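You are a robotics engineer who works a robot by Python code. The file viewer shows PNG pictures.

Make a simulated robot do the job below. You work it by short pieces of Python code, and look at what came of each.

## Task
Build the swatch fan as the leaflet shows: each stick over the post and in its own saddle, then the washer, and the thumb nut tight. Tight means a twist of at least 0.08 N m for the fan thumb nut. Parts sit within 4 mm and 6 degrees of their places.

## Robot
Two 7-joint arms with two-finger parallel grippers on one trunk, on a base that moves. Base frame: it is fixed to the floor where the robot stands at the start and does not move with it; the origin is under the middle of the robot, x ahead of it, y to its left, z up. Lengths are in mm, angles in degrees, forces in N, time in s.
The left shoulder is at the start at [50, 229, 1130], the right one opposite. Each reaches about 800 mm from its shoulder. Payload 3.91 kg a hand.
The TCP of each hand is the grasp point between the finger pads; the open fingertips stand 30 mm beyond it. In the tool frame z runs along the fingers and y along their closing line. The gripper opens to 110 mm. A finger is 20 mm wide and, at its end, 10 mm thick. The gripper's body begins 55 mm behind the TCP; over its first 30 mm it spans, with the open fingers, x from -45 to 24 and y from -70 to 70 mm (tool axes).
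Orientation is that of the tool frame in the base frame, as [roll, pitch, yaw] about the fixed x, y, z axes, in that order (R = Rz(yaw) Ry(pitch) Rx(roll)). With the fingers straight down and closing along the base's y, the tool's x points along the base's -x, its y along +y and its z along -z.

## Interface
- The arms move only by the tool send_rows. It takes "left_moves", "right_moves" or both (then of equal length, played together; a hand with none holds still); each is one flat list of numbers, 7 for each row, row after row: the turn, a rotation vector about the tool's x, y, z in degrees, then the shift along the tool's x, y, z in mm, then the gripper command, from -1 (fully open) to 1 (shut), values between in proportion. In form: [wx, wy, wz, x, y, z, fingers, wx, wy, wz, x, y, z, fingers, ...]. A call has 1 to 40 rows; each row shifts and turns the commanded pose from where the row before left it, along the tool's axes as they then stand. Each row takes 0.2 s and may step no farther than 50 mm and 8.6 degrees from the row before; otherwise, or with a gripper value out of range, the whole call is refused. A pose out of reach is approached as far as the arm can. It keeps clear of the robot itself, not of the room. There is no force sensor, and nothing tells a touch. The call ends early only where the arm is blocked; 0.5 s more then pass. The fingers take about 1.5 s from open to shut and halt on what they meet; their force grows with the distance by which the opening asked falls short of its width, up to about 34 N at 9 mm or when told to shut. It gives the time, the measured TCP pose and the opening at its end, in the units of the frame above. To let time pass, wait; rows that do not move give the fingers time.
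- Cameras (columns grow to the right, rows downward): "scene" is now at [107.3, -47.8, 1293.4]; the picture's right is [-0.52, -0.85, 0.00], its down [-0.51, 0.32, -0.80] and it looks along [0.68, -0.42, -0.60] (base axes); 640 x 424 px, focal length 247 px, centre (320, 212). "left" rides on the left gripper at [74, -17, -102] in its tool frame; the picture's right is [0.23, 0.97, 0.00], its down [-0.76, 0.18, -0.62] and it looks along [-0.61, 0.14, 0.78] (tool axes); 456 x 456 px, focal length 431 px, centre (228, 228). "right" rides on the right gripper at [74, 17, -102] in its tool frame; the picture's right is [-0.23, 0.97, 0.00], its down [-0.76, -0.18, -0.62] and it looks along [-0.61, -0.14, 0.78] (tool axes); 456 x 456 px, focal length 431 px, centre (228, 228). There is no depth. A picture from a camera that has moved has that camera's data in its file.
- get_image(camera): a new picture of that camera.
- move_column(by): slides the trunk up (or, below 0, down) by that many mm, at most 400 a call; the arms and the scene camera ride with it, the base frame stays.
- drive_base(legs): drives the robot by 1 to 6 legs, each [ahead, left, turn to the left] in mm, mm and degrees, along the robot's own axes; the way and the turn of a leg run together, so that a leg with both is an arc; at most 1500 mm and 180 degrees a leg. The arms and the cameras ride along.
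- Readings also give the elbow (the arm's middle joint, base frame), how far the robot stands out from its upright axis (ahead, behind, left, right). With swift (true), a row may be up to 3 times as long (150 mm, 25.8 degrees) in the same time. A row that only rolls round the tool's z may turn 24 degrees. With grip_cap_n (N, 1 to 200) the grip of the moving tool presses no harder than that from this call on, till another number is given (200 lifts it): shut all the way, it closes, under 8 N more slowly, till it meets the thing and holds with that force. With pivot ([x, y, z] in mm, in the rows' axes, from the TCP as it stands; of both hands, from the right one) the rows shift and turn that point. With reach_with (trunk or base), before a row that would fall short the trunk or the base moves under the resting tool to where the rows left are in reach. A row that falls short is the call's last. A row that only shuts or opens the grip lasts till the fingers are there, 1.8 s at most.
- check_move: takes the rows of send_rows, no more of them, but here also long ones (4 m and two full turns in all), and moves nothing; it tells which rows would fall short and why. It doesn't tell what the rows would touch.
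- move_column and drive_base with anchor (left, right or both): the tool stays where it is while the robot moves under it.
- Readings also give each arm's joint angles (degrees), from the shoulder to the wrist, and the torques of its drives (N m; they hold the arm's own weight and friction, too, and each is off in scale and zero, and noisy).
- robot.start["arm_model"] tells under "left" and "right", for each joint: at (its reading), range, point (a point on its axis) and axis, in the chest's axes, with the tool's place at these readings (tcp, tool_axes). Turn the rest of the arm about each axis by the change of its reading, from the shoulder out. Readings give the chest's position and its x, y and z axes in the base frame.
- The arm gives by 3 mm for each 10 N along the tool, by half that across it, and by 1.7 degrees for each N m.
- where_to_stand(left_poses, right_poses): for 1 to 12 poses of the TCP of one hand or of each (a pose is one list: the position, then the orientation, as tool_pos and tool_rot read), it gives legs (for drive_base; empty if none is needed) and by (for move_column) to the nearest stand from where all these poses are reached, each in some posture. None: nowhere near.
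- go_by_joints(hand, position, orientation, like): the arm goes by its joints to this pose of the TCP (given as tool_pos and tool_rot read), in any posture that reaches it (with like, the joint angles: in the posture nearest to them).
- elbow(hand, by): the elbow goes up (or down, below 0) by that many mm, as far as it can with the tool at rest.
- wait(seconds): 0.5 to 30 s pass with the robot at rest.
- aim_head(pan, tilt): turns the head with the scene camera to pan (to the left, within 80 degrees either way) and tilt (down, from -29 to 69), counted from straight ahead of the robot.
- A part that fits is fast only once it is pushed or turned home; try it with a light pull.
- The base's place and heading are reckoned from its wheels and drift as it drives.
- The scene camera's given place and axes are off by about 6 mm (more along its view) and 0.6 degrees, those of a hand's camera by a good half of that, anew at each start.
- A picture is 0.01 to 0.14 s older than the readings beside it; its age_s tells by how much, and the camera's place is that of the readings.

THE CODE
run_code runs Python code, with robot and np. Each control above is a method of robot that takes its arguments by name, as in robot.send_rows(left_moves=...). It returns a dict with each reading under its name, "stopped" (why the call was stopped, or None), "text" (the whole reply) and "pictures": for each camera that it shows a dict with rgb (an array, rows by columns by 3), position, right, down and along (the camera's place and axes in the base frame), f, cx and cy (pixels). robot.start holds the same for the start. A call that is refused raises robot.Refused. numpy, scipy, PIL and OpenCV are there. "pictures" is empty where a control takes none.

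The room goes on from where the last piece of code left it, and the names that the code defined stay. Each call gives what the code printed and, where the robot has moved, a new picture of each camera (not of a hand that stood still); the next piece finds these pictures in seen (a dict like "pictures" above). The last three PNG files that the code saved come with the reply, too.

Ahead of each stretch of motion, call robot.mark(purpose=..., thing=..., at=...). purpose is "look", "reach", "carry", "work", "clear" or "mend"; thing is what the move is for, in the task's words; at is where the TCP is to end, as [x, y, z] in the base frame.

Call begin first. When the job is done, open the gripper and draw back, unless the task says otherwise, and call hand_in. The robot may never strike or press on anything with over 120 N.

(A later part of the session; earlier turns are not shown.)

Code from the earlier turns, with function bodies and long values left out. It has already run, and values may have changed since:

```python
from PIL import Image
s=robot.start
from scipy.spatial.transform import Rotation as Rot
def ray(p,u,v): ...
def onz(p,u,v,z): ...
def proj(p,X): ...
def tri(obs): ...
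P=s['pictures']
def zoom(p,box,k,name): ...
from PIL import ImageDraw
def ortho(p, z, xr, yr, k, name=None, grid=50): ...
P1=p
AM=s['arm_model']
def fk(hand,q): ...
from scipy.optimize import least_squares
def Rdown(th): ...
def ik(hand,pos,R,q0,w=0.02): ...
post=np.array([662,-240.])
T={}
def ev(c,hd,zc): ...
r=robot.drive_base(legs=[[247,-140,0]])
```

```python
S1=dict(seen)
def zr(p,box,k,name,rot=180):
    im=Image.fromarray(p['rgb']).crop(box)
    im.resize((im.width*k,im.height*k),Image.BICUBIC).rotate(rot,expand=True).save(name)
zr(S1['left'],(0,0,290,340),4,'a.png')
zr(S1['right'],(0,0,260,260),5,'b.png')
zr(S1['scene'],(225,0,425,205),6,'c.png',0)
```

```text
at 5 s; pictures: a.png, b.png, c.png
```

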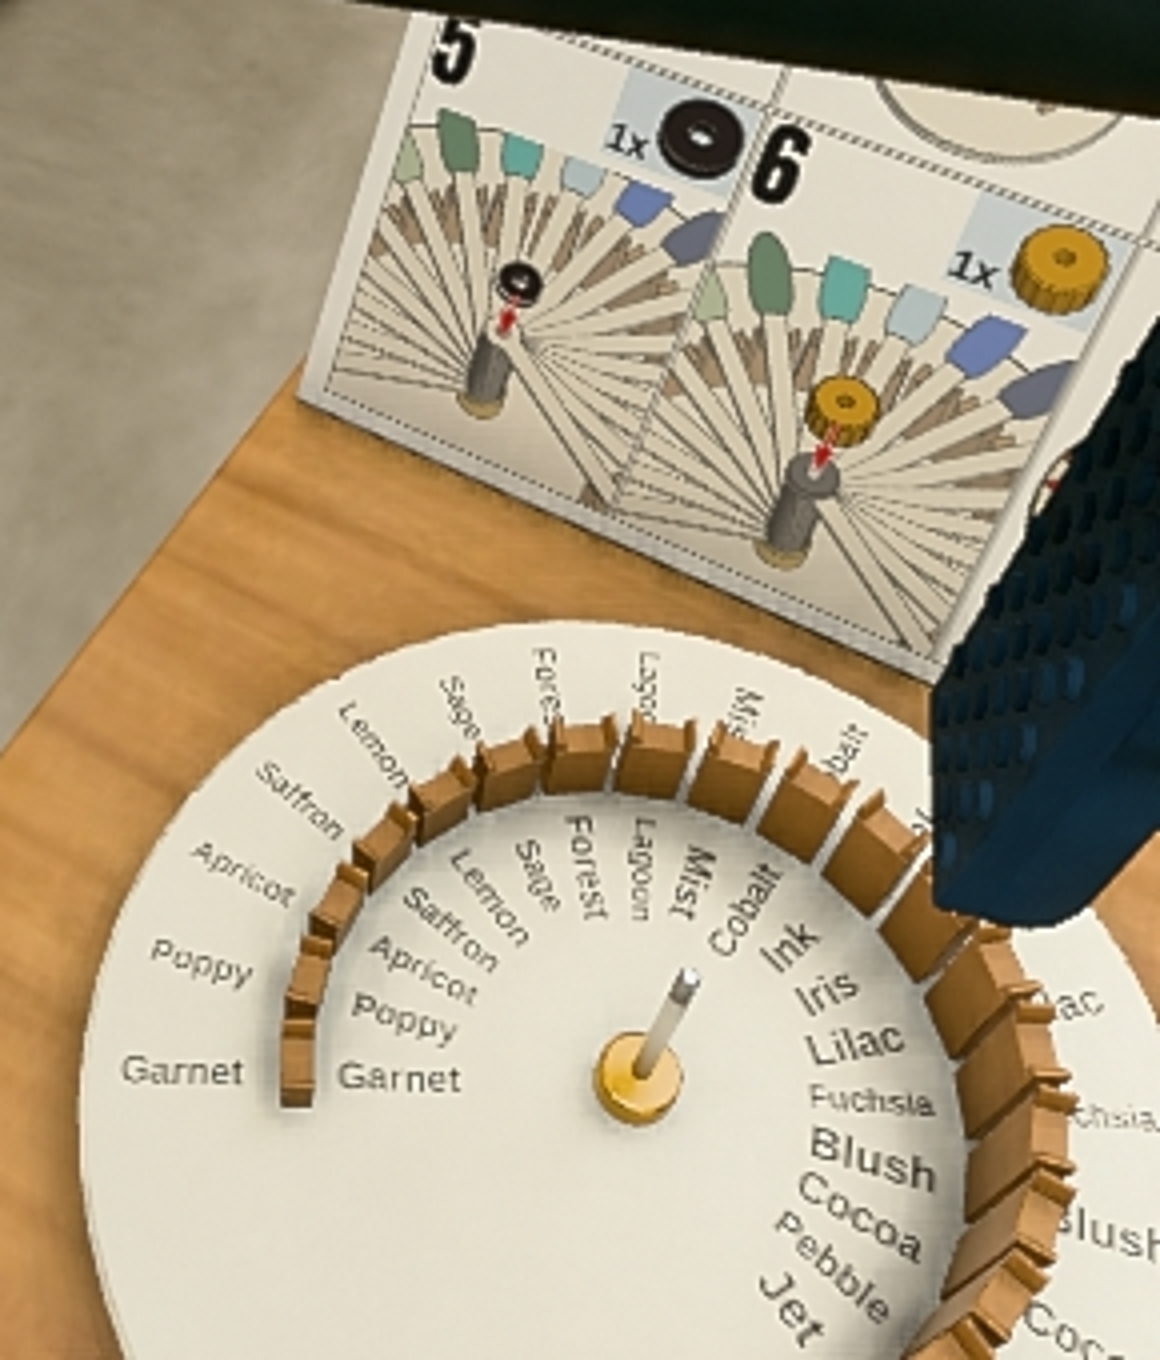

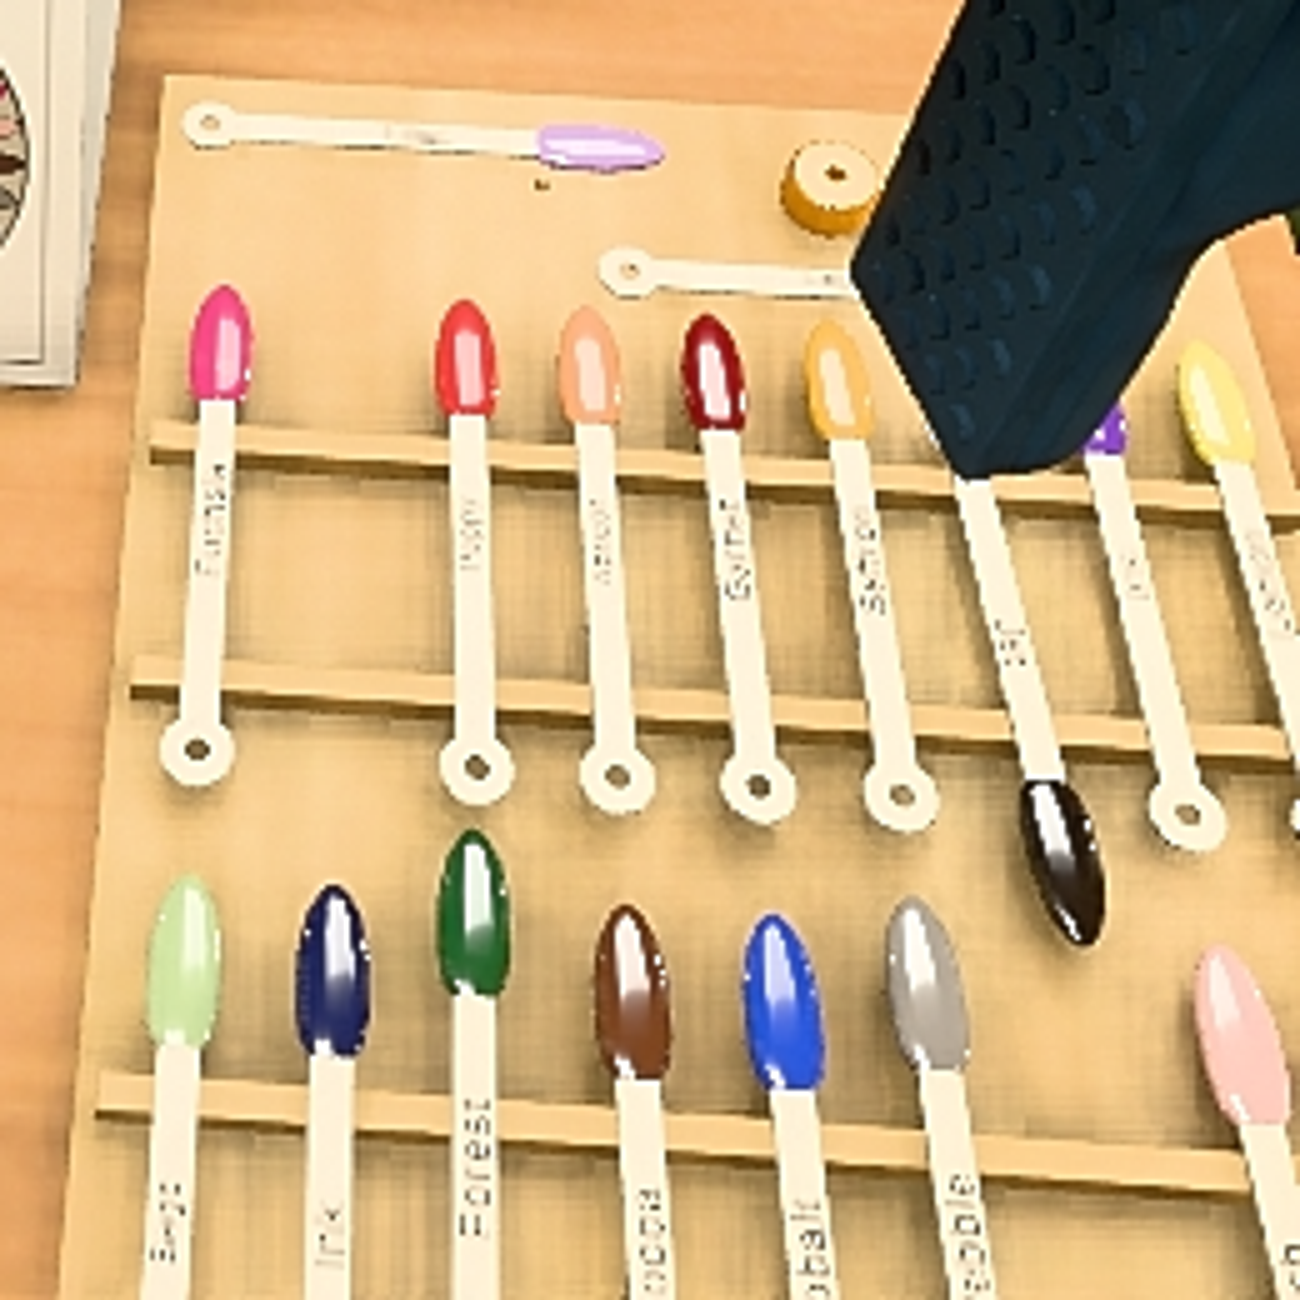

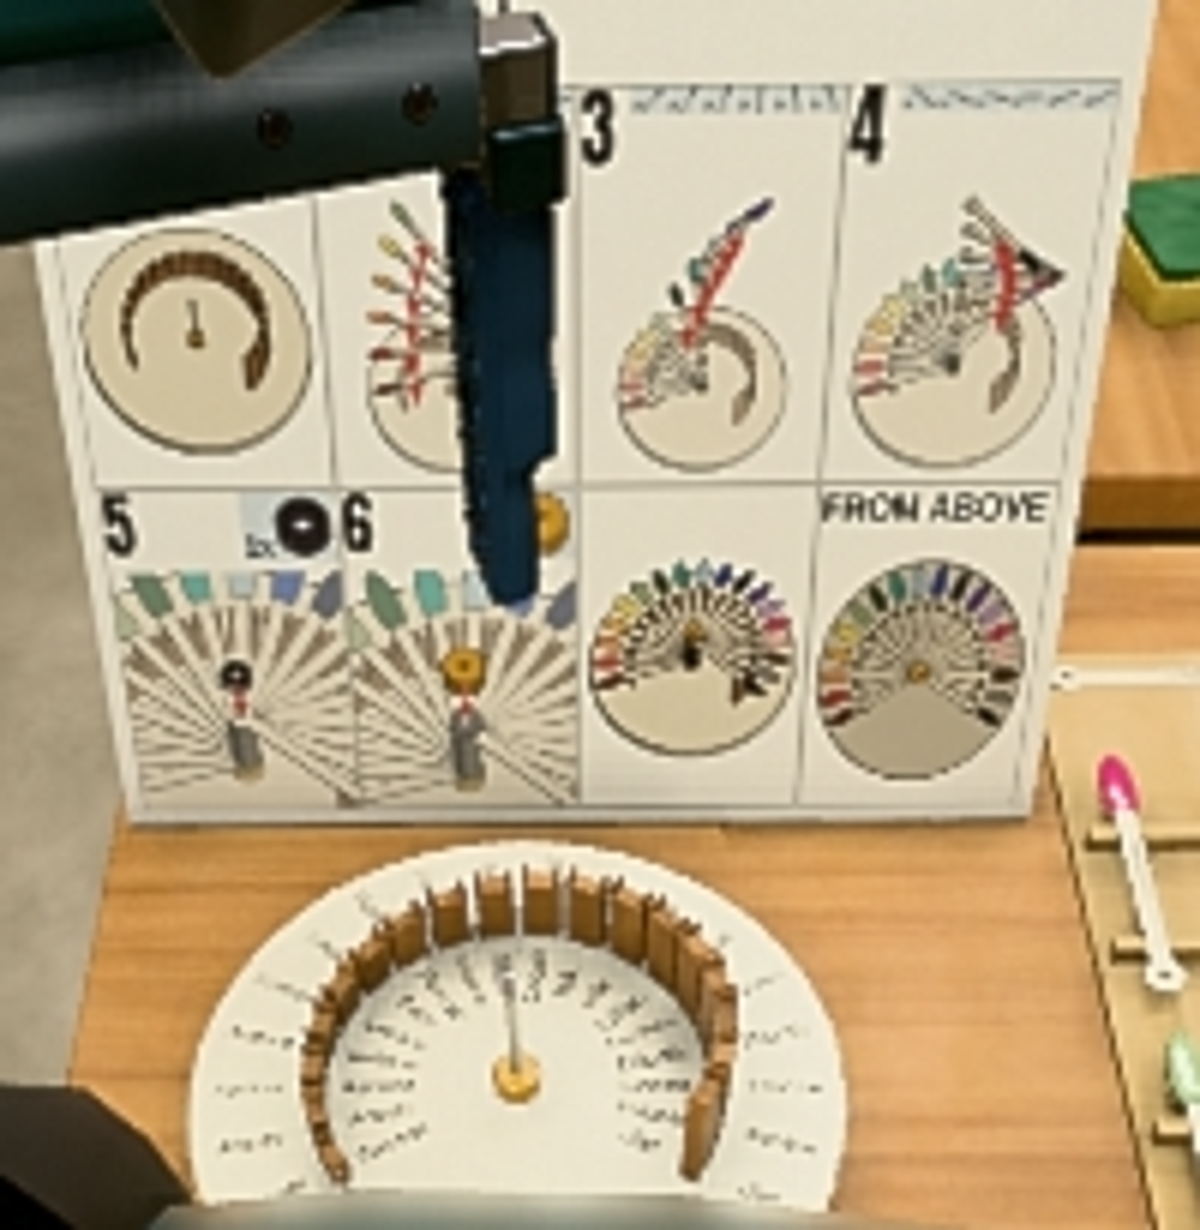

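```python
def L4(x,y): return (290-x/4-0.5,340-y/4-0.5)
def R5(x,y): return (260-x/5-0.5,260-y/5-0.5)
def S6(x,y): return (225+x/6-0.5,y/6-0.5)
print('post tip',tri([(S1['left'],*L4(688,976)),(S1['scene'],*S6(508,958)),(P1,250+414/5-.5,305/5-.5)]))
print('collar',tri([(S1['left'],*L4(639,1072)),(S1['scene'],*S6(516,1074)),(P1,250+413/5-.5,421/5-.5)]))
print('fuchsia eye',tri([(S1['right'],*R5(198,750)),(S1['scene'],*S6(1163,974)),(P1,250+888/5-.5,366/5-.5)]))
print('leaflet BR',tri([(S1['right'],*R5(77,385)),(S1['scene'],*S6(1030,820))]))
print('leaflet BL',tri([(S1['left'],*L4(297,398)),(S1['scene'],*S6(130,823))]))
print('leaflet TR',tri([(P['scene'],195+1325/10-.5,100+45/10-.5),(S1['scene'],419,-3)]))
ortho(S1['left'],835,(520,810),(-390,-90),4,'a.png',grid=20)
ortho(S1['right'],835,(520,830),(-800,-460),4,'b.png',grid=20)
zr(S1['right'],(330,0,456,190),6,'c.png')
```

```text
post tip (array([ 680.46, -241.7 ,  891.16]), [array([-6. ,  0.3]), array([-0.9,  1.9]), array([-0.8, -0.8])])
collar (array([ 679.26, -242.43,  827.05]), [array([-4.9, -2.6]), array([-0.7,  0.1]), array([-1.2, -0. ])])
fuchsia eye (array([ 639.77, -514.22,  830.08]), [array([-0.5,  0.8]), array([0.1, 1. ]), array([-0.2, -0.6])])
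leaflet BR (array([ 744.65, -507.41,  821.26]), [array([0.3, 0.6]), array([0.2, 0.3])])
leaflet BL (array([ 874.66, -114.95,  819.05]), [array([-2.7, -2. ]), array([-1.6, -0.4])])
leaflet TR (array([ 877.94, -549.24, 1073.66]), [array([-0.1,  0.1]), array([ 0.3, -0.1])])
at 5 s; pictures: a.png, b.png, c.png
```

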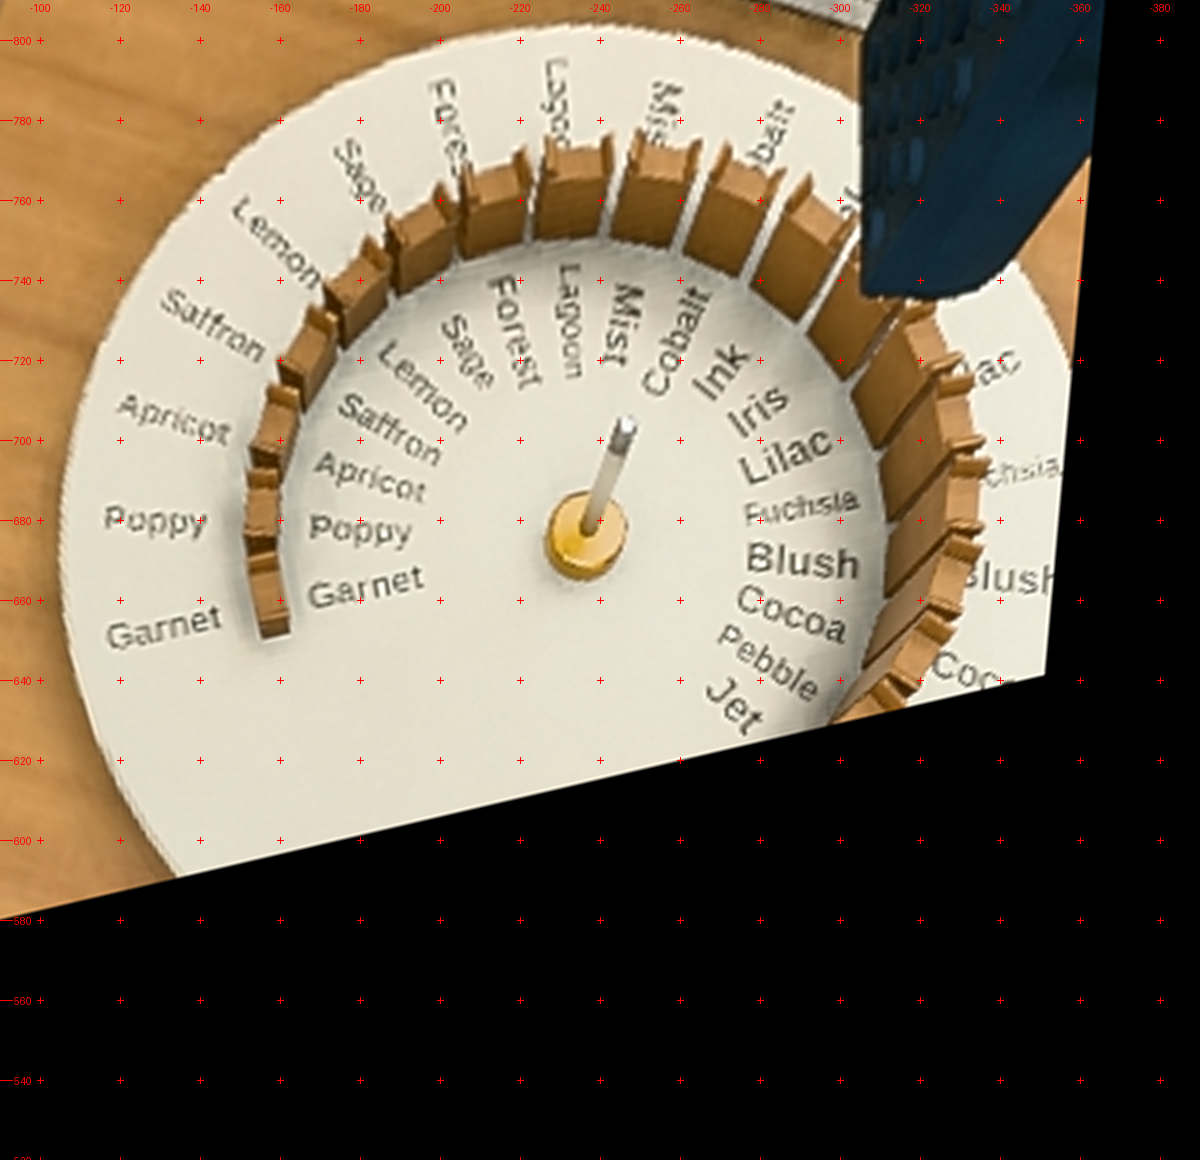

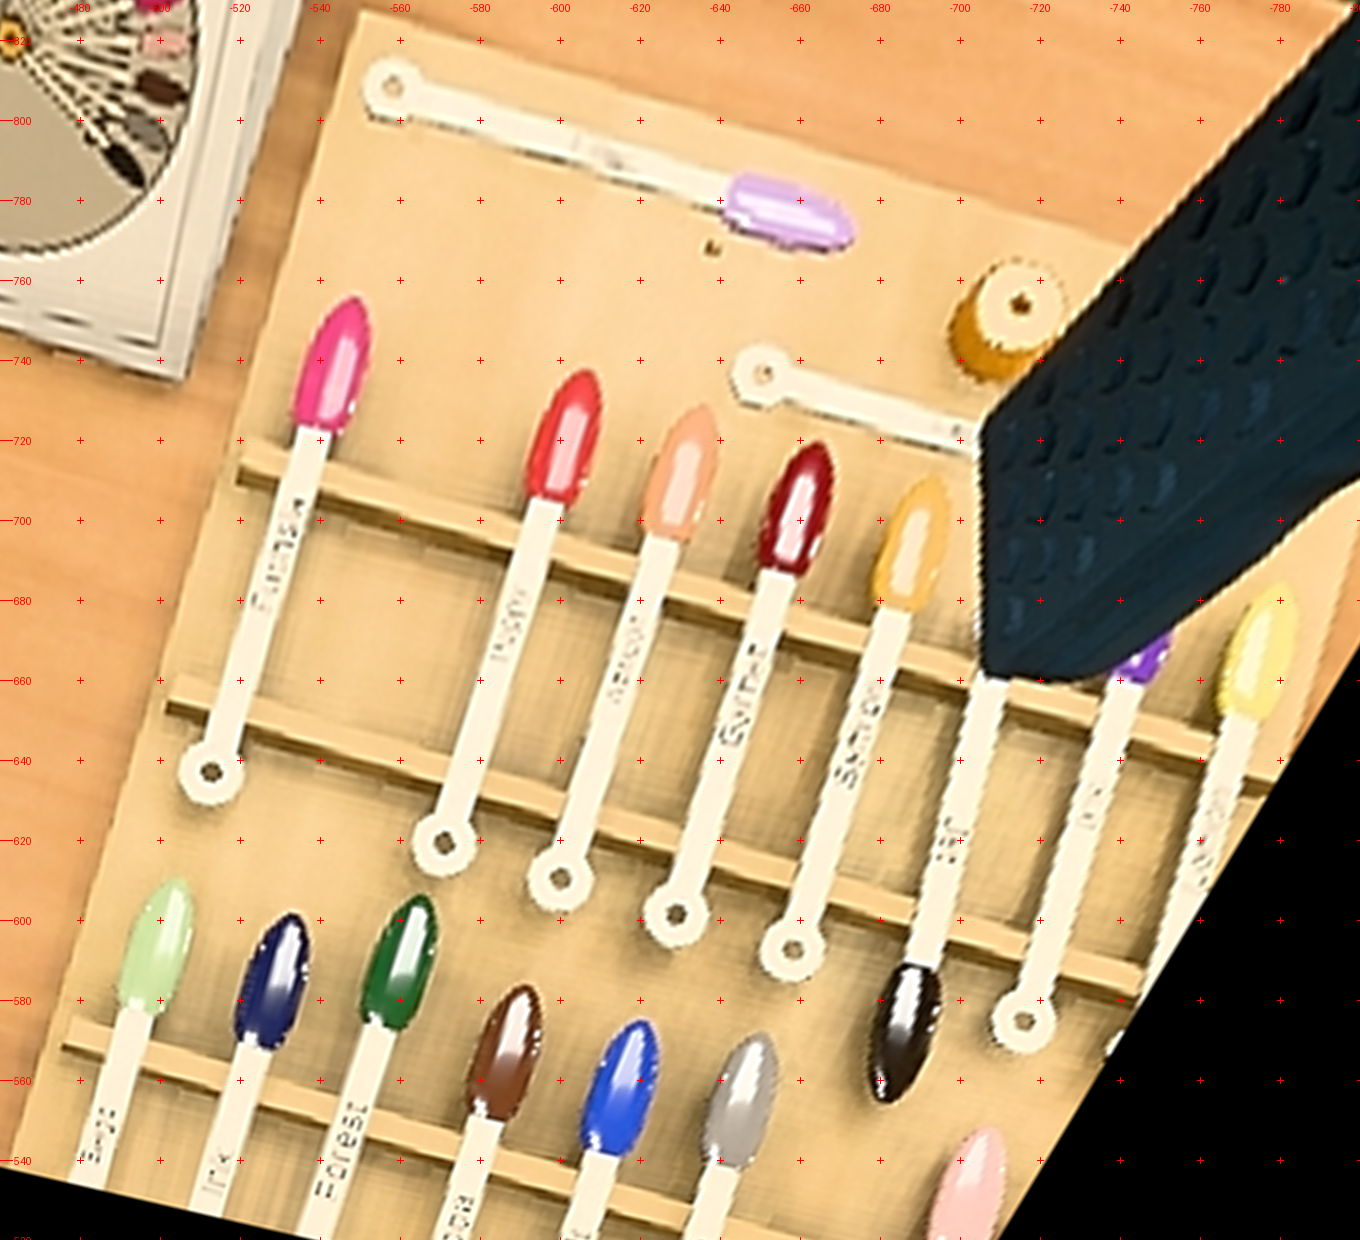

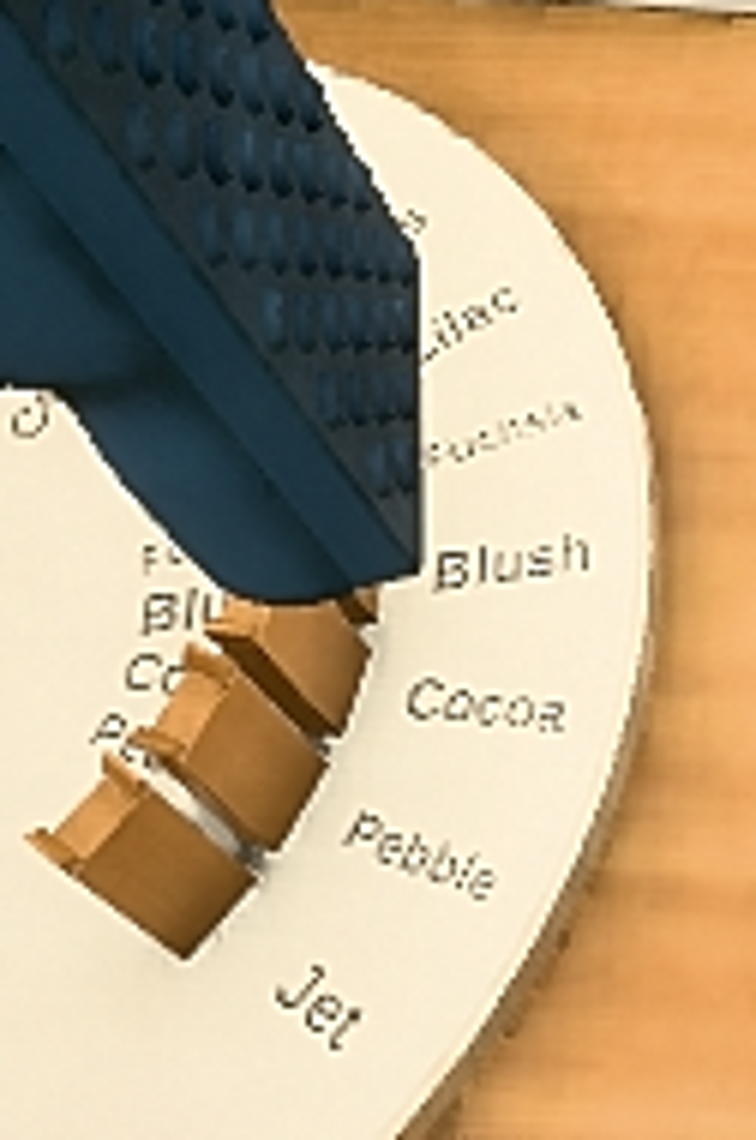

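```python
from scipy.spatial.transform import Slerp
def RPY(a): return Rot.from_euler('xyz',a,degrees=True).as_matrix()
def toRPY(R): return Rot.from_matrix(R).as_euler('xyz',degrees=True)
last=r
def meas(h,rr=None):
    rr=rr or last
    return np.array(rr[h+'_tool_pos'],float),RPY(rr[h+'_tool_rot'])
CMD={h:meas(h) for h in ('left','right')}
def g_of(w): return 1-2*w/110.
def rows_from(p0,R0,poses,gs):
    out=[];p,R=p0,R0
    for (pp,RR),g in zip(poses,gs):
        w=Rot.from_matrix(R.T@RR).as_rotvec(degrees=True)
        out.append(list(w)+list(R.T@(pp-p))+[float(g)]);p,R=pp,RR
    return out
def flat(rows): return [round(float(x),4) for r_ in rows for x in r_]
def line(p0,R0,p1,R1,vmax=40,wmax=8,ease=True,nmin=1):
    d=np.linalg.norm(p1-p0);a=np.degrees(Rot.from_matrix(R0.T@R1).magnitude())
    k=1.25 if ease else 1
    n=max(nmin,int(np.ceil(k*max(d/vmax,a/wmax))))
    t=np.arange(1,n+1)/n
    if ease: t=0.5*t+0.5*(3*t*t-2*t**3)
    sl=Slerp([0,1],Rot.from_matrix([R0,R1]))
    return [(p0+(p1-p0)*x,sl(min(x,1)).as_matrix()) for x in t]
# camera mounts (nominal) from the start data
def mount(h,rr,pic):
    p,R=meas(h,rr)
    return R.T@(pic['position']-p),R.T@np.array([pic['right'],pic['down'],pic['along']]).T
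MT={h:mount(h,s,s['pictures'][h]) for h in ('left','right')}
print(MT); print({h:mount(h,last,S1[h]) for h in MT})
def vcam(h,p,R,mt=None):
    t,C=mt or MT[h];M=R@C
    return dict(position=p+R@t,right=M[:,0],down=M[:,1],along=M[:,2],f=430.6,cx=228.,cy=228.)
postm=np.array([678,-238,870.])
thv=-50+6
RL=Rot.from_euler('z',thv,degrees=True).as_matrix()@Rot.from_euler('y',-34,degrees=True).as_matrix()@Rdown(0)
camp=postm+np.array([290*np.cos(np.radians(130)),290*np.sin(np.radians(130)),105])
pL=camp-RL@MT['left'][0]
c=vcam('left',pL,RL)
print(pL,toRPY(RL),proj(c,postm),proj(c,postm+[0,0,60]),proj(c,postm-[0,0,45]))
for sy in(-65,65): print('tip',pL+RL@[0,sy,30],np.linalg.norm((pL+RL@[0,sy,30]-postm)[:2]))
ps=line(*CMD['left'],pL,RL)
rowsL=rows_from(*CMD['left'],ps,[-1]*len(ps))
print(len(ps),robot.check_move(left_moves=flat(rowsL))['text'])
ch=np.array(last['chest position'])
q,e=ik('left',pL-ch,RL,last['left_joint angles']);print(q,e,fk('left',q)[2]+ch)
```

```text
{'left': (array([  73.17,  -15.53, -103.1 ]), array([[ 0.23, -0.76, -0.61],
       [ 0.97,  0.18,  0.14],
       [-0.  , -0.62,  0.78]])), 'right': (array([ 72.7 ,  15.67, -99.67]), array([[-0.23, -0.76, -0.61],
       [ 0.97, -0.18, -0.14],
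       [ 0.  , -0.62,  0.78]]))}
{'left': (array([  73.7,  -16.8, -102.4]), array([[ 0.23, -0.76, -0.61],
       [ 0.97,  0.18,  0.14],
       [-0.  , -0.62,  0.78]])), 'right': (array([  72.47,   17.2 , -101.87]), array([[-0.23, -0.76, -0.61],
       [ 0.97, -0.18, -0.14],
       [-0.  , -0.62,  0.78]]))}
[587.49 -86.87 930.44] [180.  34. 136.] [125.43 194.94] [106.98 279.53] [137.84 138.06]
tip [ 554.4  -145.28  905.57] 154.51202936022932
tip [644.71 -51.76 905.57] 189.18938748888118
9 every row is in reach
[  73.55   42.26  -98.68  137.01 -141.78   66.4  -120.24] 0.0014755272236792048 [[ 294.8    27.5  1189.4 ]
 [ 294.8    91.9  1189.4 ]
 [ 360.83  154.46 1169.88]
 [ 526.75  285.73 1117.75]
 [ 534.2   189.04 1102.99]
 [ 511.05  -13.05 1087.95]
 [ 533.18  -34.42 1042.36]]
at 5 s; pictures: scene
```

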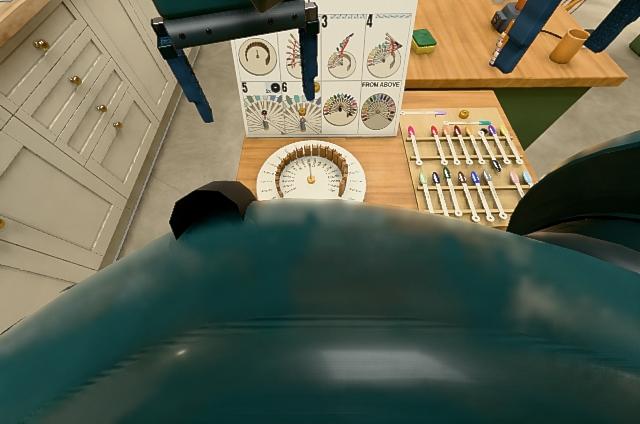

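```python
for uv in [(35,424),(80,335),(115,275)]: print(onz(P['scene'],*uv,0))
MT={'left':(np.array([74,-17,-102.]),MT['left'][1]),'right':(np.array([74,17,-102.]),MT['right'][1])}
thv=-55
RL=Rot.from_euler('z',thv,degrees=True).as_matrix()@Rot.from_euler('y',-34,degrees=True).as_matrix()@Rdown(0)
camp=postm+np.array([285*np.cos(np.radians(130)),285*np.sin(np.radians(130)),100])
pL=camp-RL@MT['left'][0]
c=vcam('left',pL,RL)
print(pL,toRPY(RL),proj(c,postm),proj(c,postm+[0,0,60]),proj(c,postm-[0,0,45]))
for sy in(-65,65): print('tip',pL+RL@[0,sy,30],np.linalg.norm((pL+RL@[0,sy,30]-postm)[:2]))
ps=line(*CMD['left'],pL,RL)
rowsL=rows_from(*CMD['left'],ps,[-1]*len(ps))
print(len(ps),robot.check_move(left_moves=flat(rowsL))['text'])
q,e=ik('left',pL-ch,RL,last['left_joint angles']);print(q,e,fk('left',q)[2]+ch)
pR=np.array([607,-631,955.]);RR=Rdown(-16.5)
qR,e=ik('right',pR-ch,RR,[10,65,-20,100,65,-90,30]);print(qR,e,fk('right',qR)[2]+ch)
print(proj(vcam('right',pR,RR),[[601,-629,832],[678,-735,825],[735,-651,825]]))
```

```text
[953.   793.94   0.  ]
[1312.56  687.96    0.  ]
[1683.91  547.99    0.  ]
[ 576.63 -106.9   926.82] [180.  34. 125.] [203.2  214.14] [189.99 299.34] [212.09 156.81]
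tip [ 533.01 -157.93  901.95] 165.6294184263719
tip [639.5  -83.36 901.95] 159.35765971755708
10 every row is in reach
[  75.35   40.37 -100.79  135.34 -138.04   60.15 -129.6 ] 0.0012644524797950257 [[ 294.8    27.5  1189.4 ]
 [ 294.8    91.9  1189.4 ]
 [ 363.37  152.16 1171.46]
 [ 534.68  277.73 1122.85]
 [ 541.12  181.42 1105.4 ]
 [ 515.68  -19.86 1084.33]
 [ 533.33  -45.06 1038.73]]
[-14.79  87.49   8.79 102.8   86.27 -84.67  28.96] 0.0012154423287211867 [[ 294.8  -301.7  1189.4 ]
 [ 294.8  -366.1  1189.4 ]
 [ 293.76 -458.98 1185.49]
 [ 311.21 -675.95 1174.16]
 [ 408.75 -674.81 1163.93]
 [ 607.01 -631.01 1145.  ]
 [ 607.01 -631.02 1090.  ]]
[[226.43  60.2 ]
 [149.21 233.07]
 [293.74 241.81]]
at 5 s; pictures: scene
```

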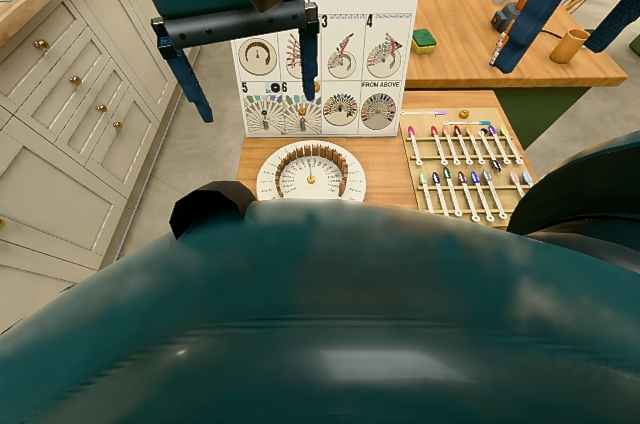

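```python
LOG=[]
def keep(rr):
    global last
    last=rr; LOG.append({k:v for k,v in rr.items() if k not in('pictures','text')})
    return rr
robot.mark(purpose="clear",thing="left hand away from the fan base, its camera facing the post",at=list(map(float,pL)))
r=keep(robot.send_rows(left_moves=flat(rowsL)))
CMD['left']=(pL,RL)
print(r['text'])
q0=np.array(r['right_joint angles'])
for t in np.linspace(0,1,11):
    tt,Rr,pts,_=fk('right',q0+(qR-q0)*t); print(np.round(tt+ch),np.round(tt+ch+Rr@[0,0,30]),np.round(tt+ch+Rr@[74,17,-102]))
```

```text
clock: 7.3
left_tool_pos: [576.2, -108.2, 926.2]
left_tool_rot: [179.8, 33.9, 125.0]
left_width: 110.2
left_joint angles: [77.4, 40.0, -102.0, 135.6, -137.5, 59.8, -128.5]
left_joint torques: [10.04, -0.63, 3.04, 1.48, -0.32, -0.4, -0.14]
left_elbow: [537.9, 276.7, 1125.1]
right_tool_pos: [525.0, -478.9, 1182.4]
right_tool_rot: [179.9, 0.0, -179.9]
right_width: 109.8
right_joint angles: [0.3, 104.0, 33.5, 125.0, -57.7, 107.7, -135.7]
right_joint torques: [4.64, 9.54, 4.25, -2.79, -0.04, 0.0, -0.06]
right_elbow: [310.0, -663.8, 1270.7]
left joints allow a turn about the tool's z of: [100.0, -330.0]
trunk travel left (down, up): [-409.0, 94.0]
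robot x, y, heading: [245.2, -138.5, 0.1]
stands out: [399.0, 295.0, 477.0, 597.0]
chest position: [244.5, -137.0, 1186.2]
chest axes: [[1.0, 0.0018, -0.0001], [-0.0018, 1.0, 0.0002], [0.0001, -0.0002, 1.0]]
head pan, tilt: [-18.0, 62.1]
[ 525. -479. 1186.] [ 525. -479. 1156.] [ 451. -462. 1288.]
[ 544. -411. 1192.] [ 545. -398. 1165.] [ 477. -422. 1299.]
[ 573. -363. 1229.] [ 576. -339. 1211.] [ 518. -403. 1336.]
[ 618. -351. 1279.] [ 626. -323. 1272.] [ 576. -423. 1375.]
[ 678. -382. 1316.] [ 693. -356. 1318.] [ 639. -483. 1384.]
[ 738. -446. 1317.] [ 761. -428. 1323.] [ 688. -560. 1345.]
[ 781. -524. 1273.] [ 809. -516. 1276.] [ 704. -625. 1267.]
[ 790. -594. 1191.] [ 819. -595. 1185.] [ 681. -658. 1175.]
[ 759. -638. 1093.] [ 783. -643. 1076.] [ 633. -654. 1101.]
[ 693. -648. 1007.] [ 706. -652.  980.] [ 580. -626. 1062.]
[ 607. -631.  955.] [ 607. -631.  925.] [ 541. -594. 1057.]
at 7 s; pictures: scene, left
```

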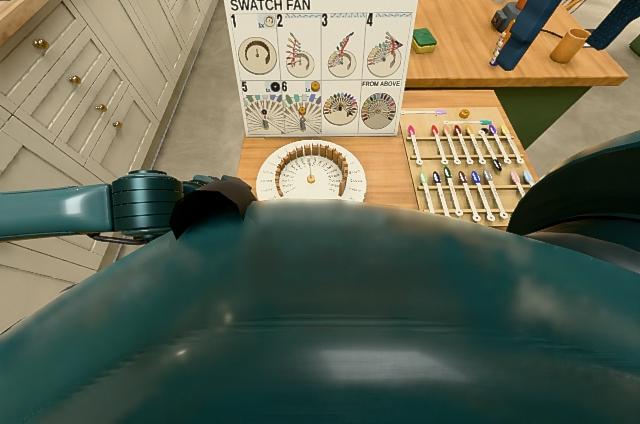

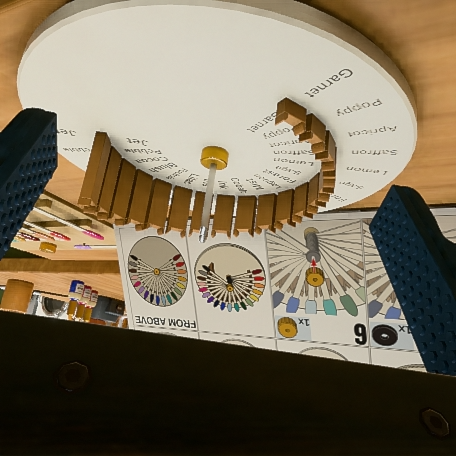

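```python
S2=dict(seen)
robot.mark(purpose="reach",thing="Garnet stick",at=[607,-631,955])
try:
    r=keep(robot.go_by_joints(hand='right',position=list(map(float,pR)),orientation=[180,0,163.5],like=[float(x) for x in qR]))
    CMD['right']=(pR,RR)
    print(r['text'])
except robot.Refused as e: print('refused',e)
zr(S2['left'],(60,80,360,260),5,'a.png')
```

```text
clock: 12.2
left_tool_pos: [576.1, -107.8, 926.5]
left_tool_rot: [179.8, 34.0, 125.1]
left_width: 110.2
left_joint angles: [77.2, 40.1, -102.1, 135.5, -137.7, 59.6, -128.5]
left_joint torques: [9.97, -1.88, 2.99, 1.25, -0.43, -0.3, -0.09]
left_elbow: [534.1, 276.7, 1124.8]
right_tool_pos: [607.7, -631.9, 954.1]
right_tool_rot: [179.8, 0.1, 163.2]
right_width: 109.8
right_joint angles: [-15.5, 86.5, 10.7, 102.8, 85.6, -85.7, 29.0]
right_joint torques: [5.96, 11.22, 6.25, 0.53, -0.08, -0.12, 0.0]
right_elbow: [308.9, -673.6, 1166.2]
trunk travel left (down, up): [-409.0, 94.0]
robot x, y, heading: [245.2, -138.6, 0.1]
stands out: [410.0, 295.0, 477.0, 594.0]
chest position: [244.5, -137.9, 1188.1]
chest axes: [[1.0, 0.0018, 0.0], [-0.0018, 1.0, 0.0], [0.0, 0.0, 1.0]]
head pan, tilt: [-18.0, 62.1]
at 12 s; pictures: scene, right, a.png
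```

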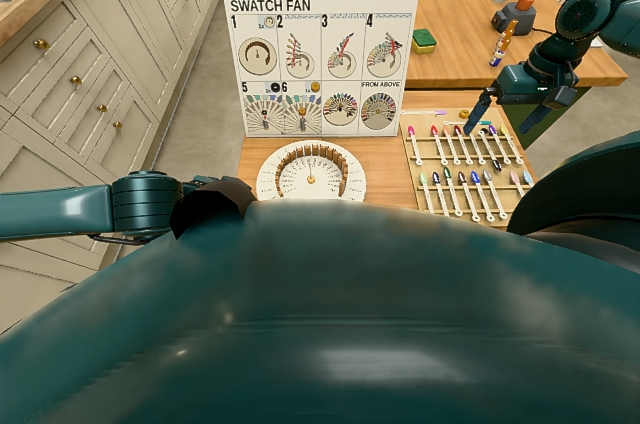

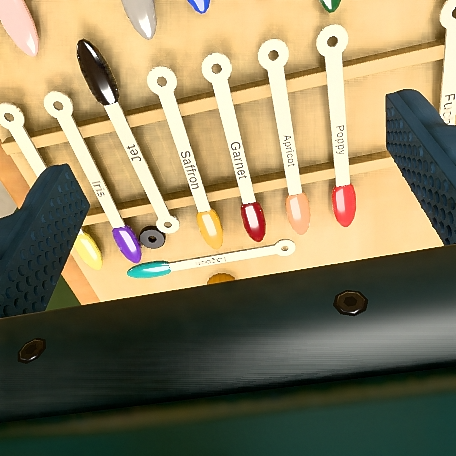

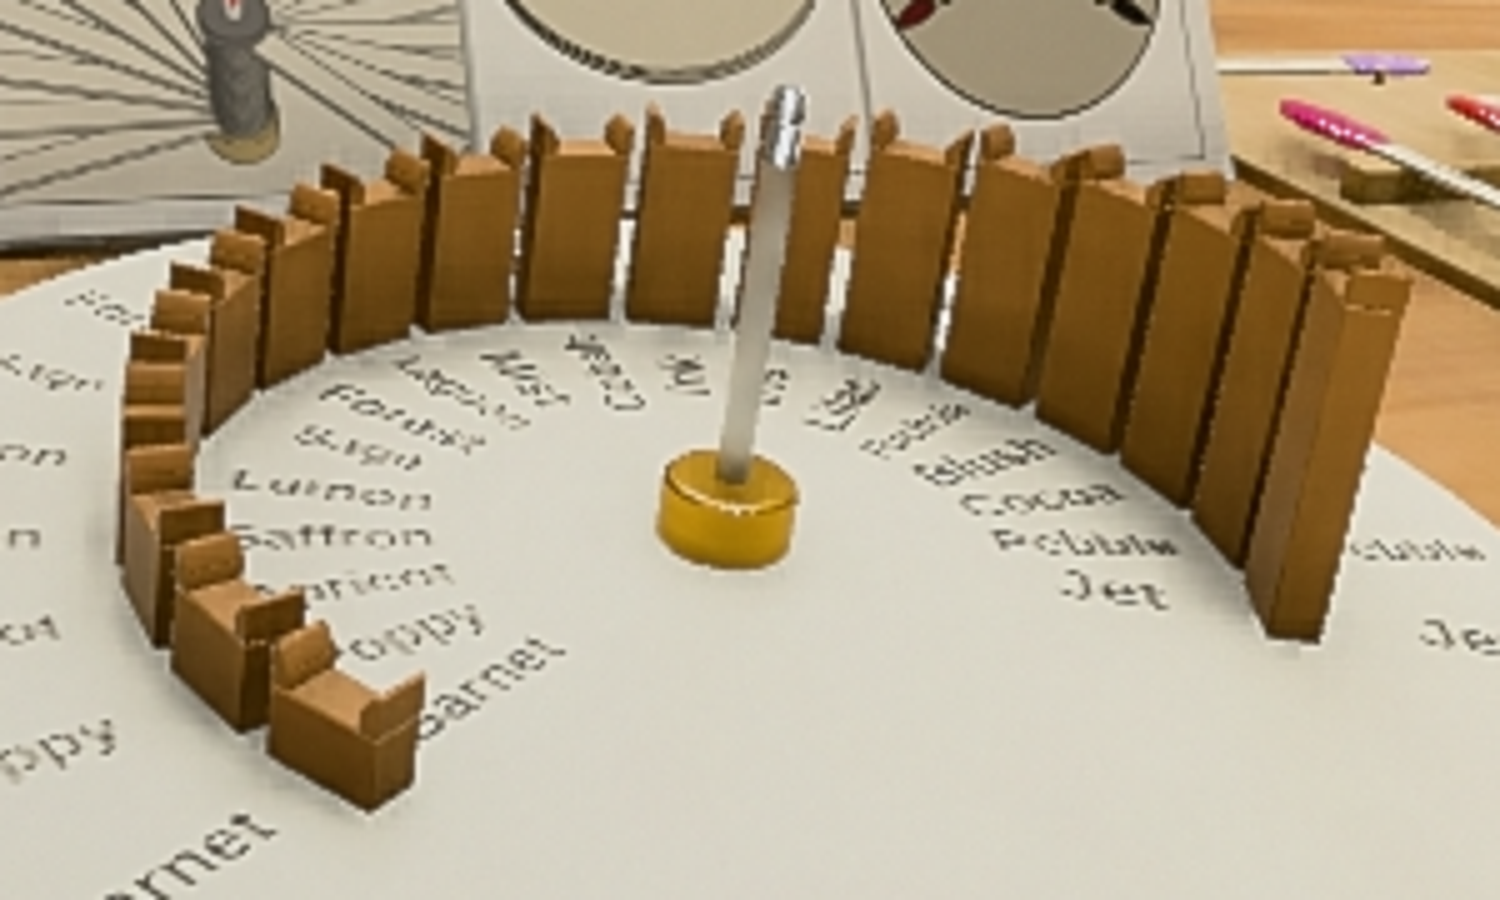

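```python
S3=dict(seen)
PICS=[]
def stash(tag,pic,rr=None,h='right'):
    pic=dict(pic);pic['tag']=tag;pic['rd']=meas(h,rr);pic['cmd']=CMD[h];pic['w']=(rr or last)[h+'_width'];PICS.append(pic);return pic
S3r=stash('garnet_look',seen['right'])
def camtool(pic,h='right'):
    M=np.array([pic['right'],pic['down'],pic['along']]).T
    R=Rot.from_matrix(M@MT[h][1].T).as_matrix()
    return pic['position']-R@MT[h][0],R
print(camtool(S3r)[0],toRPY(camtool(S3r)[1]))
zr(S3r,(0,0,400,300),4,'a.png')
def blob(pic,u,v,rad=5,ch=2):
    g=pic['rgb'][...,ch].astype(float)
    for it in range(4):
        yy,xx=np.mgrid[int(v)-rad-2:int(v)+rad+3,int(u)-rad-2:int(u)+rad+3]
        m=(xx-u)**2+(yy-v)**2<=rad**2
        pz=g[yy,xx];hi=np.percentile(pz[m],80);lo=pz[m].min()
        w=np.clip((hi-pz)/(hi-lo)-0.25,0,0.5)*m
        u,v=(w*xx).sum()/w.sum(),(w*yy).sum()/w.sum()
    return u,v
for nm,a,b in [('poppy',R5(477,766),(332,41)),('apricot',R5(618,776),(274,55)),('garnet',R5(758,786),(216,68)),('saffron',R5(902,796),(161,81)),('iris',R5(1189,815),(58,105))]:
    a=blob(S1['right'],*a,rad=5);b=blob(S3r,*b,rad=8)
    print(nm,np.round(a,1),np.round(b,1),tri([(S1['right'],*a),(S3r,*b)]))
print('lagoon',tri([(S1['right'],*R5(629,271)),(S3r,285,247)]))
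def L5(x,y): return (360-x/5-0.5,260-y/5-0.5)
print('tip',tri([(S1['left'],*L4(688,976)),(S2['left'],*L5(790,92))]))
print('collar top',tri([(S1['left'],*L4(639,1072)),(S2['left'],*L5(733,478))]))
print('garnet foot',tri([(S1['left'],*L4(283,1107)),(S2['left'],*L5(374,811))]),tri([(S1['left'],*L4(312,1106)),(S2['left'],*L5(414,781))]))
```

```text
[ 609.29 -632.05  953.55] [179.76   0.25 163.23]
poppy [164.1 105.9] [332.   41.1] (array([ 630.32, -578.01,  806.2 ]), [array([0.1, 0.3]), array([-0.3, -0.7])])
apricot [135.9 104.2] [273.   54.9] (array([ 621.41, -609.49,  804.43]), [array([0.1, 0.2]), array([-0.2, -0.4])])
garnet [107.7 102.3] [216.2  68.2] (array([ 612.94, -641.8 ,  800.62]), [array([0., 0.]), array([-0.1, -0.1])])
saffron [ 79.1 100.4] [161.5  81. ] (array([ 604.27, -674.85,  796.97]), [array([-0.1, -0.2]), array([0.3, 0.2])])
iris [21.8 96.6] [ 57.7 105.4] (array([ 582.62, -733.51,  806.32]), [array([-0.9,  0.3]), array([ 1.4, -1. ])])
lagoon (array([ 759.42, -666.04,  799.64]), [array([-0.3,  0.4]), array([ 0.3, -0.8])])
tip (array([ 679.55, -237.1 ,  889.77]), [array([-0.1, -0.2]), array([0.2, 0.1])])
collar top (array([ 679.22, -237.1 ,  830.73]), [array([-0., -0.]), array([0., 0.])])
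garnet foot (array([ 654.9 , -155.13,  820.8 ]), [array([0., 0.]), array([-0., -0.])]) (array([ 656.54, -161.99,  821.22]), [array([-0., -0.]), array([0.1, 0. ])])
at 12 s; pictures: a.png
```

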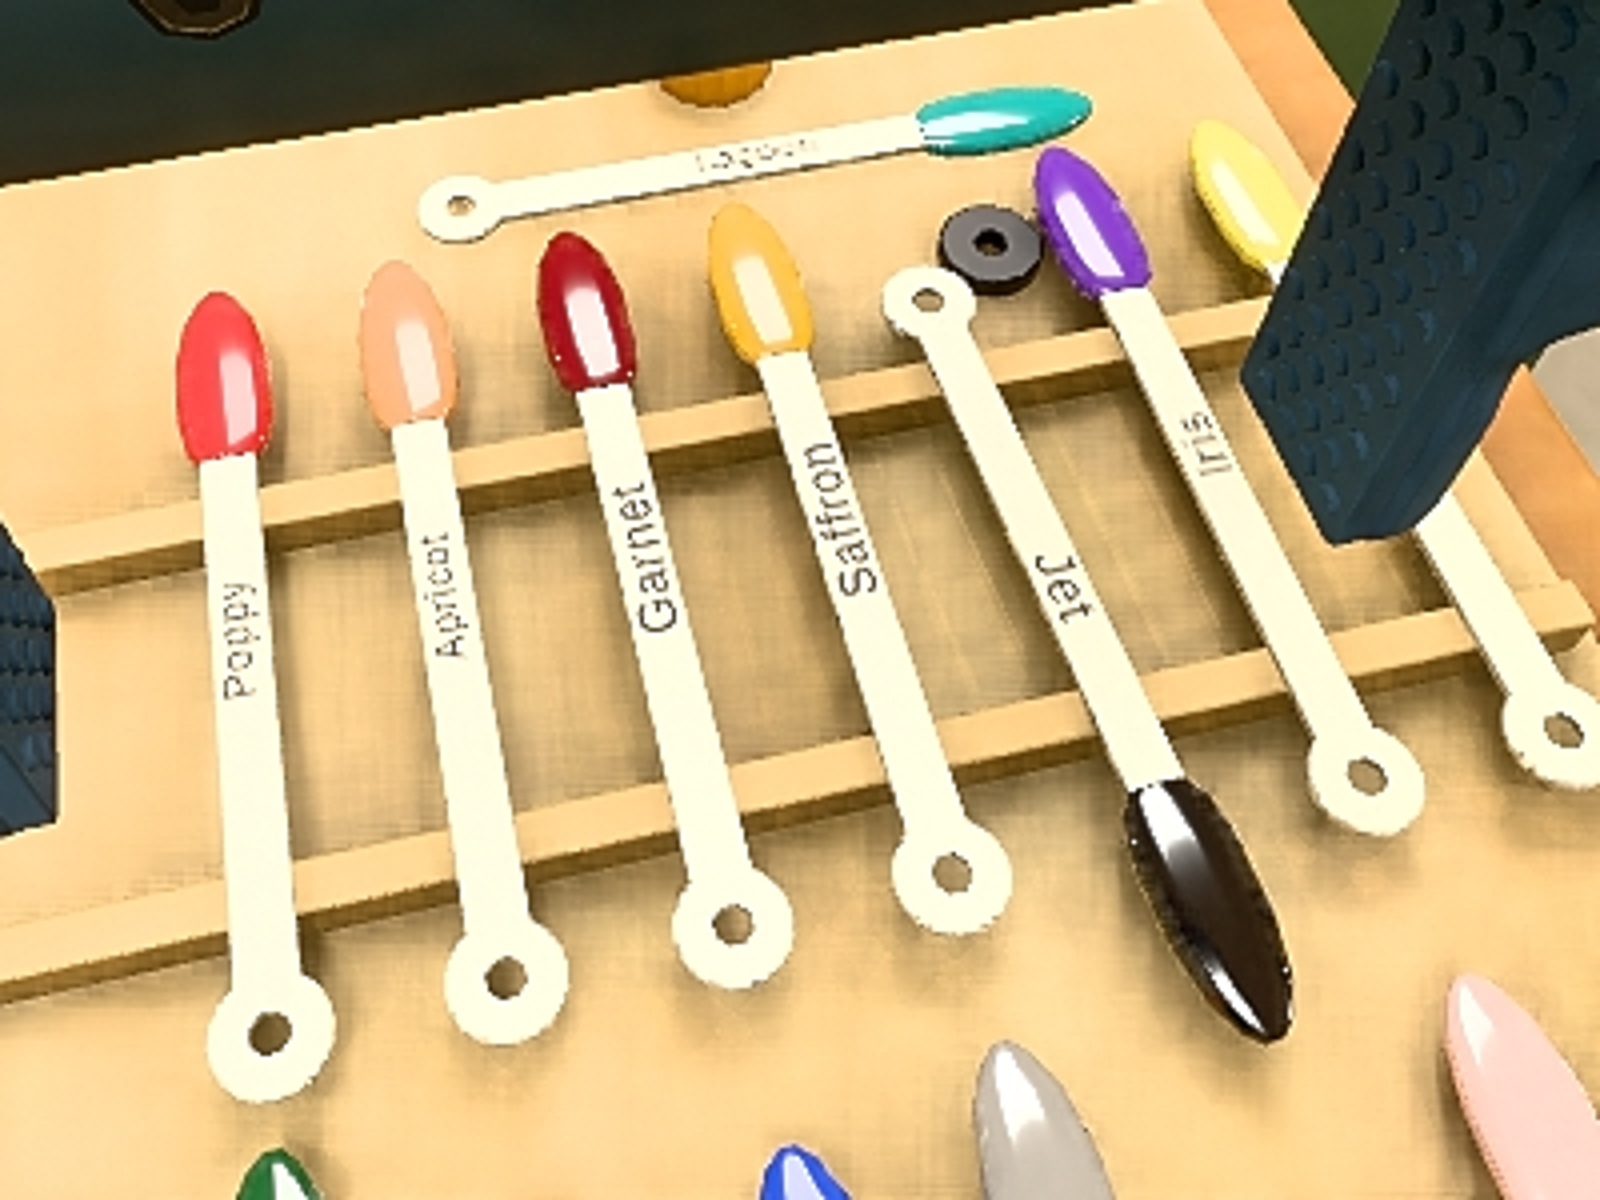

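```python
A_=[(164.1,105.9),(135.9,104.2),(107.7,102.3),(79.1,100.4),(21.8,96.6)]
B_=[(332,41.1),(273,54.9),(216.2,68.2),(161.5,81),(57.7,105.4)]
def R4(x,y): return (400-x/4-.5,300-y/4-.5)
A_+=[R5(464,300),R5(706,315),R5(1085,946)];B_+=[R4(217,292),R4(566,231),R4(1274,1041)]
for z in (805,810,815,820,825,830):
    a=np.array([onz(S1['right'],*u,z) for u in A_]);b=np.array([onz(S3r,*u,z) for u in B_])
    d=b-a;print(z,d.mean(0)[:2],np.abs(d-d.mean(0)).max(),np.linalg.norm(a[0]-a[4]),np.linalg.norm(b[0]-b[4]),np.linalg.norm(b[0]-b[5]),b[2])
def saddle_pts(c,a0,da,r0,r1,w,zb,z0,t,i):
    a=np.radians(a0-da*i);e=np.array([np.cos(a),np.sin(a),0]);n=np.array([-e[1],e[0],0])
    C=np.array([c[0],c[1],0])
    return {(rn,sn,zn):C+e*rr+n*sn*w/2+[0,0,zz] for rn,rr in(('i',r0),('o',r1)) for sn in(-1,1) for zn,zz in(('b',zb),('t',z0+t*i))}
def drawfan(pic,prm,box,k,name,rot=180):
    im=Image.fromarray(pic['rgb']).crop(box);im=im.resize((im.width*k,im.height*k),Image.BICUBIC);d=ImageDraw.Draw(im)
    f=lambda X:tuple((proj(pic,X)+.5-box[:2])*k)
    for i in range(18):
        p_=saddle_pts(*prm,i)
        for zn in 'bt':
            d.line([f(p_[('i',-1,zn)]),f(p_[('i',1,zn)])]+([f(p_[('o',1,zn)]),f(p_[('o',-1,zn)]),f(p_[('i',-1,zn)])] if zn=='t' else []),fill=(0,0,255) if zn=='t' else (255,0,0))
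    im.rotate(rot).save(name)
obs=[(S2['left'],L5(374,811),0,('o',1,'b')),(S2['left'],L5(414,781),0,('i',1,'b')),(S2['left'],L5(268,752),0,('o',-1,'b')),
(S2['left'],L5(378,737),0,('o',1,'t')),(S2['left'],L5(243,733),1,('o',1,'b')),
(S2['left'],L5(1268,638),17,('i',-1,'b')),(S2['left'],L5(1321,643),17,('o',-1,'b')),(S2['left'],L5(1346,307),17,('i',-1,'t')),(S2['left'],L5(1405,310),17,('o',-1,'t')),
(S2['left'],L5(627,321),10,('i',1,'b')),(S2['left'],L5(714,326),10,('i',-1,'b')),(S2['left'],L5(521,320),9,('i',1,'b')),(S2['left'],L5(609,319),9,('i',-1,'b')),
(S2['left'],L5(841,347),12,('i',1,'b')),(S2['left'],L5(922,372),12,('i',-1,'b')),(S2['left'],L5(941,376),13,('i',1,'b')),(S2['left'],L5(1020,407),13,('i',-1,'b')),
(S1['left'],L4(283,1107),0,('o',1,'b')),(S1['left'],L4(312,1106),0,('i',1,'b')),(S1['left'],L4(618,793),7,('i',1,'b')),(S1['left'],L4(682,801),7,('i',-1,'b')),
(S1['left'],L4(757,826),9,('i',1,'b')),(S1['left'],L4(813,861),9,('i',-1,'b')),(S1['left'],L4(961,1131),13,('i',-1,'b')),(S1['left'],L4(953,1062),12,('i',-1,'b'))]
def res(x):
    prm=((x[0],x[1]),*x[2:])
    return np.concatenate([proj(p_,saddle_pts(*prm,i)[k])-uv for p_,uv,i,k in obs])
rs=least_squares(res,[679.3,-237.1,101,13.5,76,84,17,821,831,2.5],loss='soft_l1')
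print(rs.x,np.round(rs.fun,1))
prm=((rs.x[0],rs.x[1]),*rs.x[2:])
drawfan(S2['left'],prm,(60,80,360,260),5,'a.png');drawfan(S1['left'],prm,(0,0,240,190),6,'b.png')
```

```text
805 [ 1.03 -1.23] 2.078455821544239 161.83820628835022 164.8033186301928 134.45796179263124 [ 611.83 -640.98  805.  ]
810 [ 1.05 -2.04] 1.0953207350837175 160.14887219348233 161.51120279658932 131.7720256801136 [ 610.45 -640.06  810.  ]
815 [ 1.07 -2.85] 0.8265464992885256 158.45953809861433 158.21908696298573 129.08608956759602 [ 609.07 -639.13  815.  ]
820 [ 1.08 -3.65] 1.4776030871740176 156.77020400374633 154.92697112938225 126.40015345507852 [ 607.69 -638.21  820.  ]
825 [ 1.1  -4.46] 2.6511580090545834 155.0808699088784 151.6348552957787 123.71421734256084 [ 606.31 -637.28  825.  ]
830 [ 1.12 -5.27] 3.824712930935121 153.39153581401033 148.34273946217522 121.02828123004329 [ 604.93 -636.36  830.  ]
[ 680.21 -238.06  101.54   14.02   79.     86.63   16.19  820.87  830.68    2.46] [ 0.5 -0.1 -0.3 -0.4 -0.1 -0.1 -0.2 -0.   0.4  0.1  0.3  0.7  0.3  0.2 -0.1  0.5  0.5 -0.4 -0.3  0.3 -0.4 -0.1 -0.9 -0.1 -0.4  0.   0.6 -0.2 -0.2  0.1  0.3
 -0.2  0.  -0.2  0.3  0.2 -0.3 -0.3  0.7  0.9  1.7  0.6 -0.1 -0.8  0.1 -0.7 -2.5 -2.2 -0.3  0.8]
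at 12 s; pictures: a.png, b.png
```

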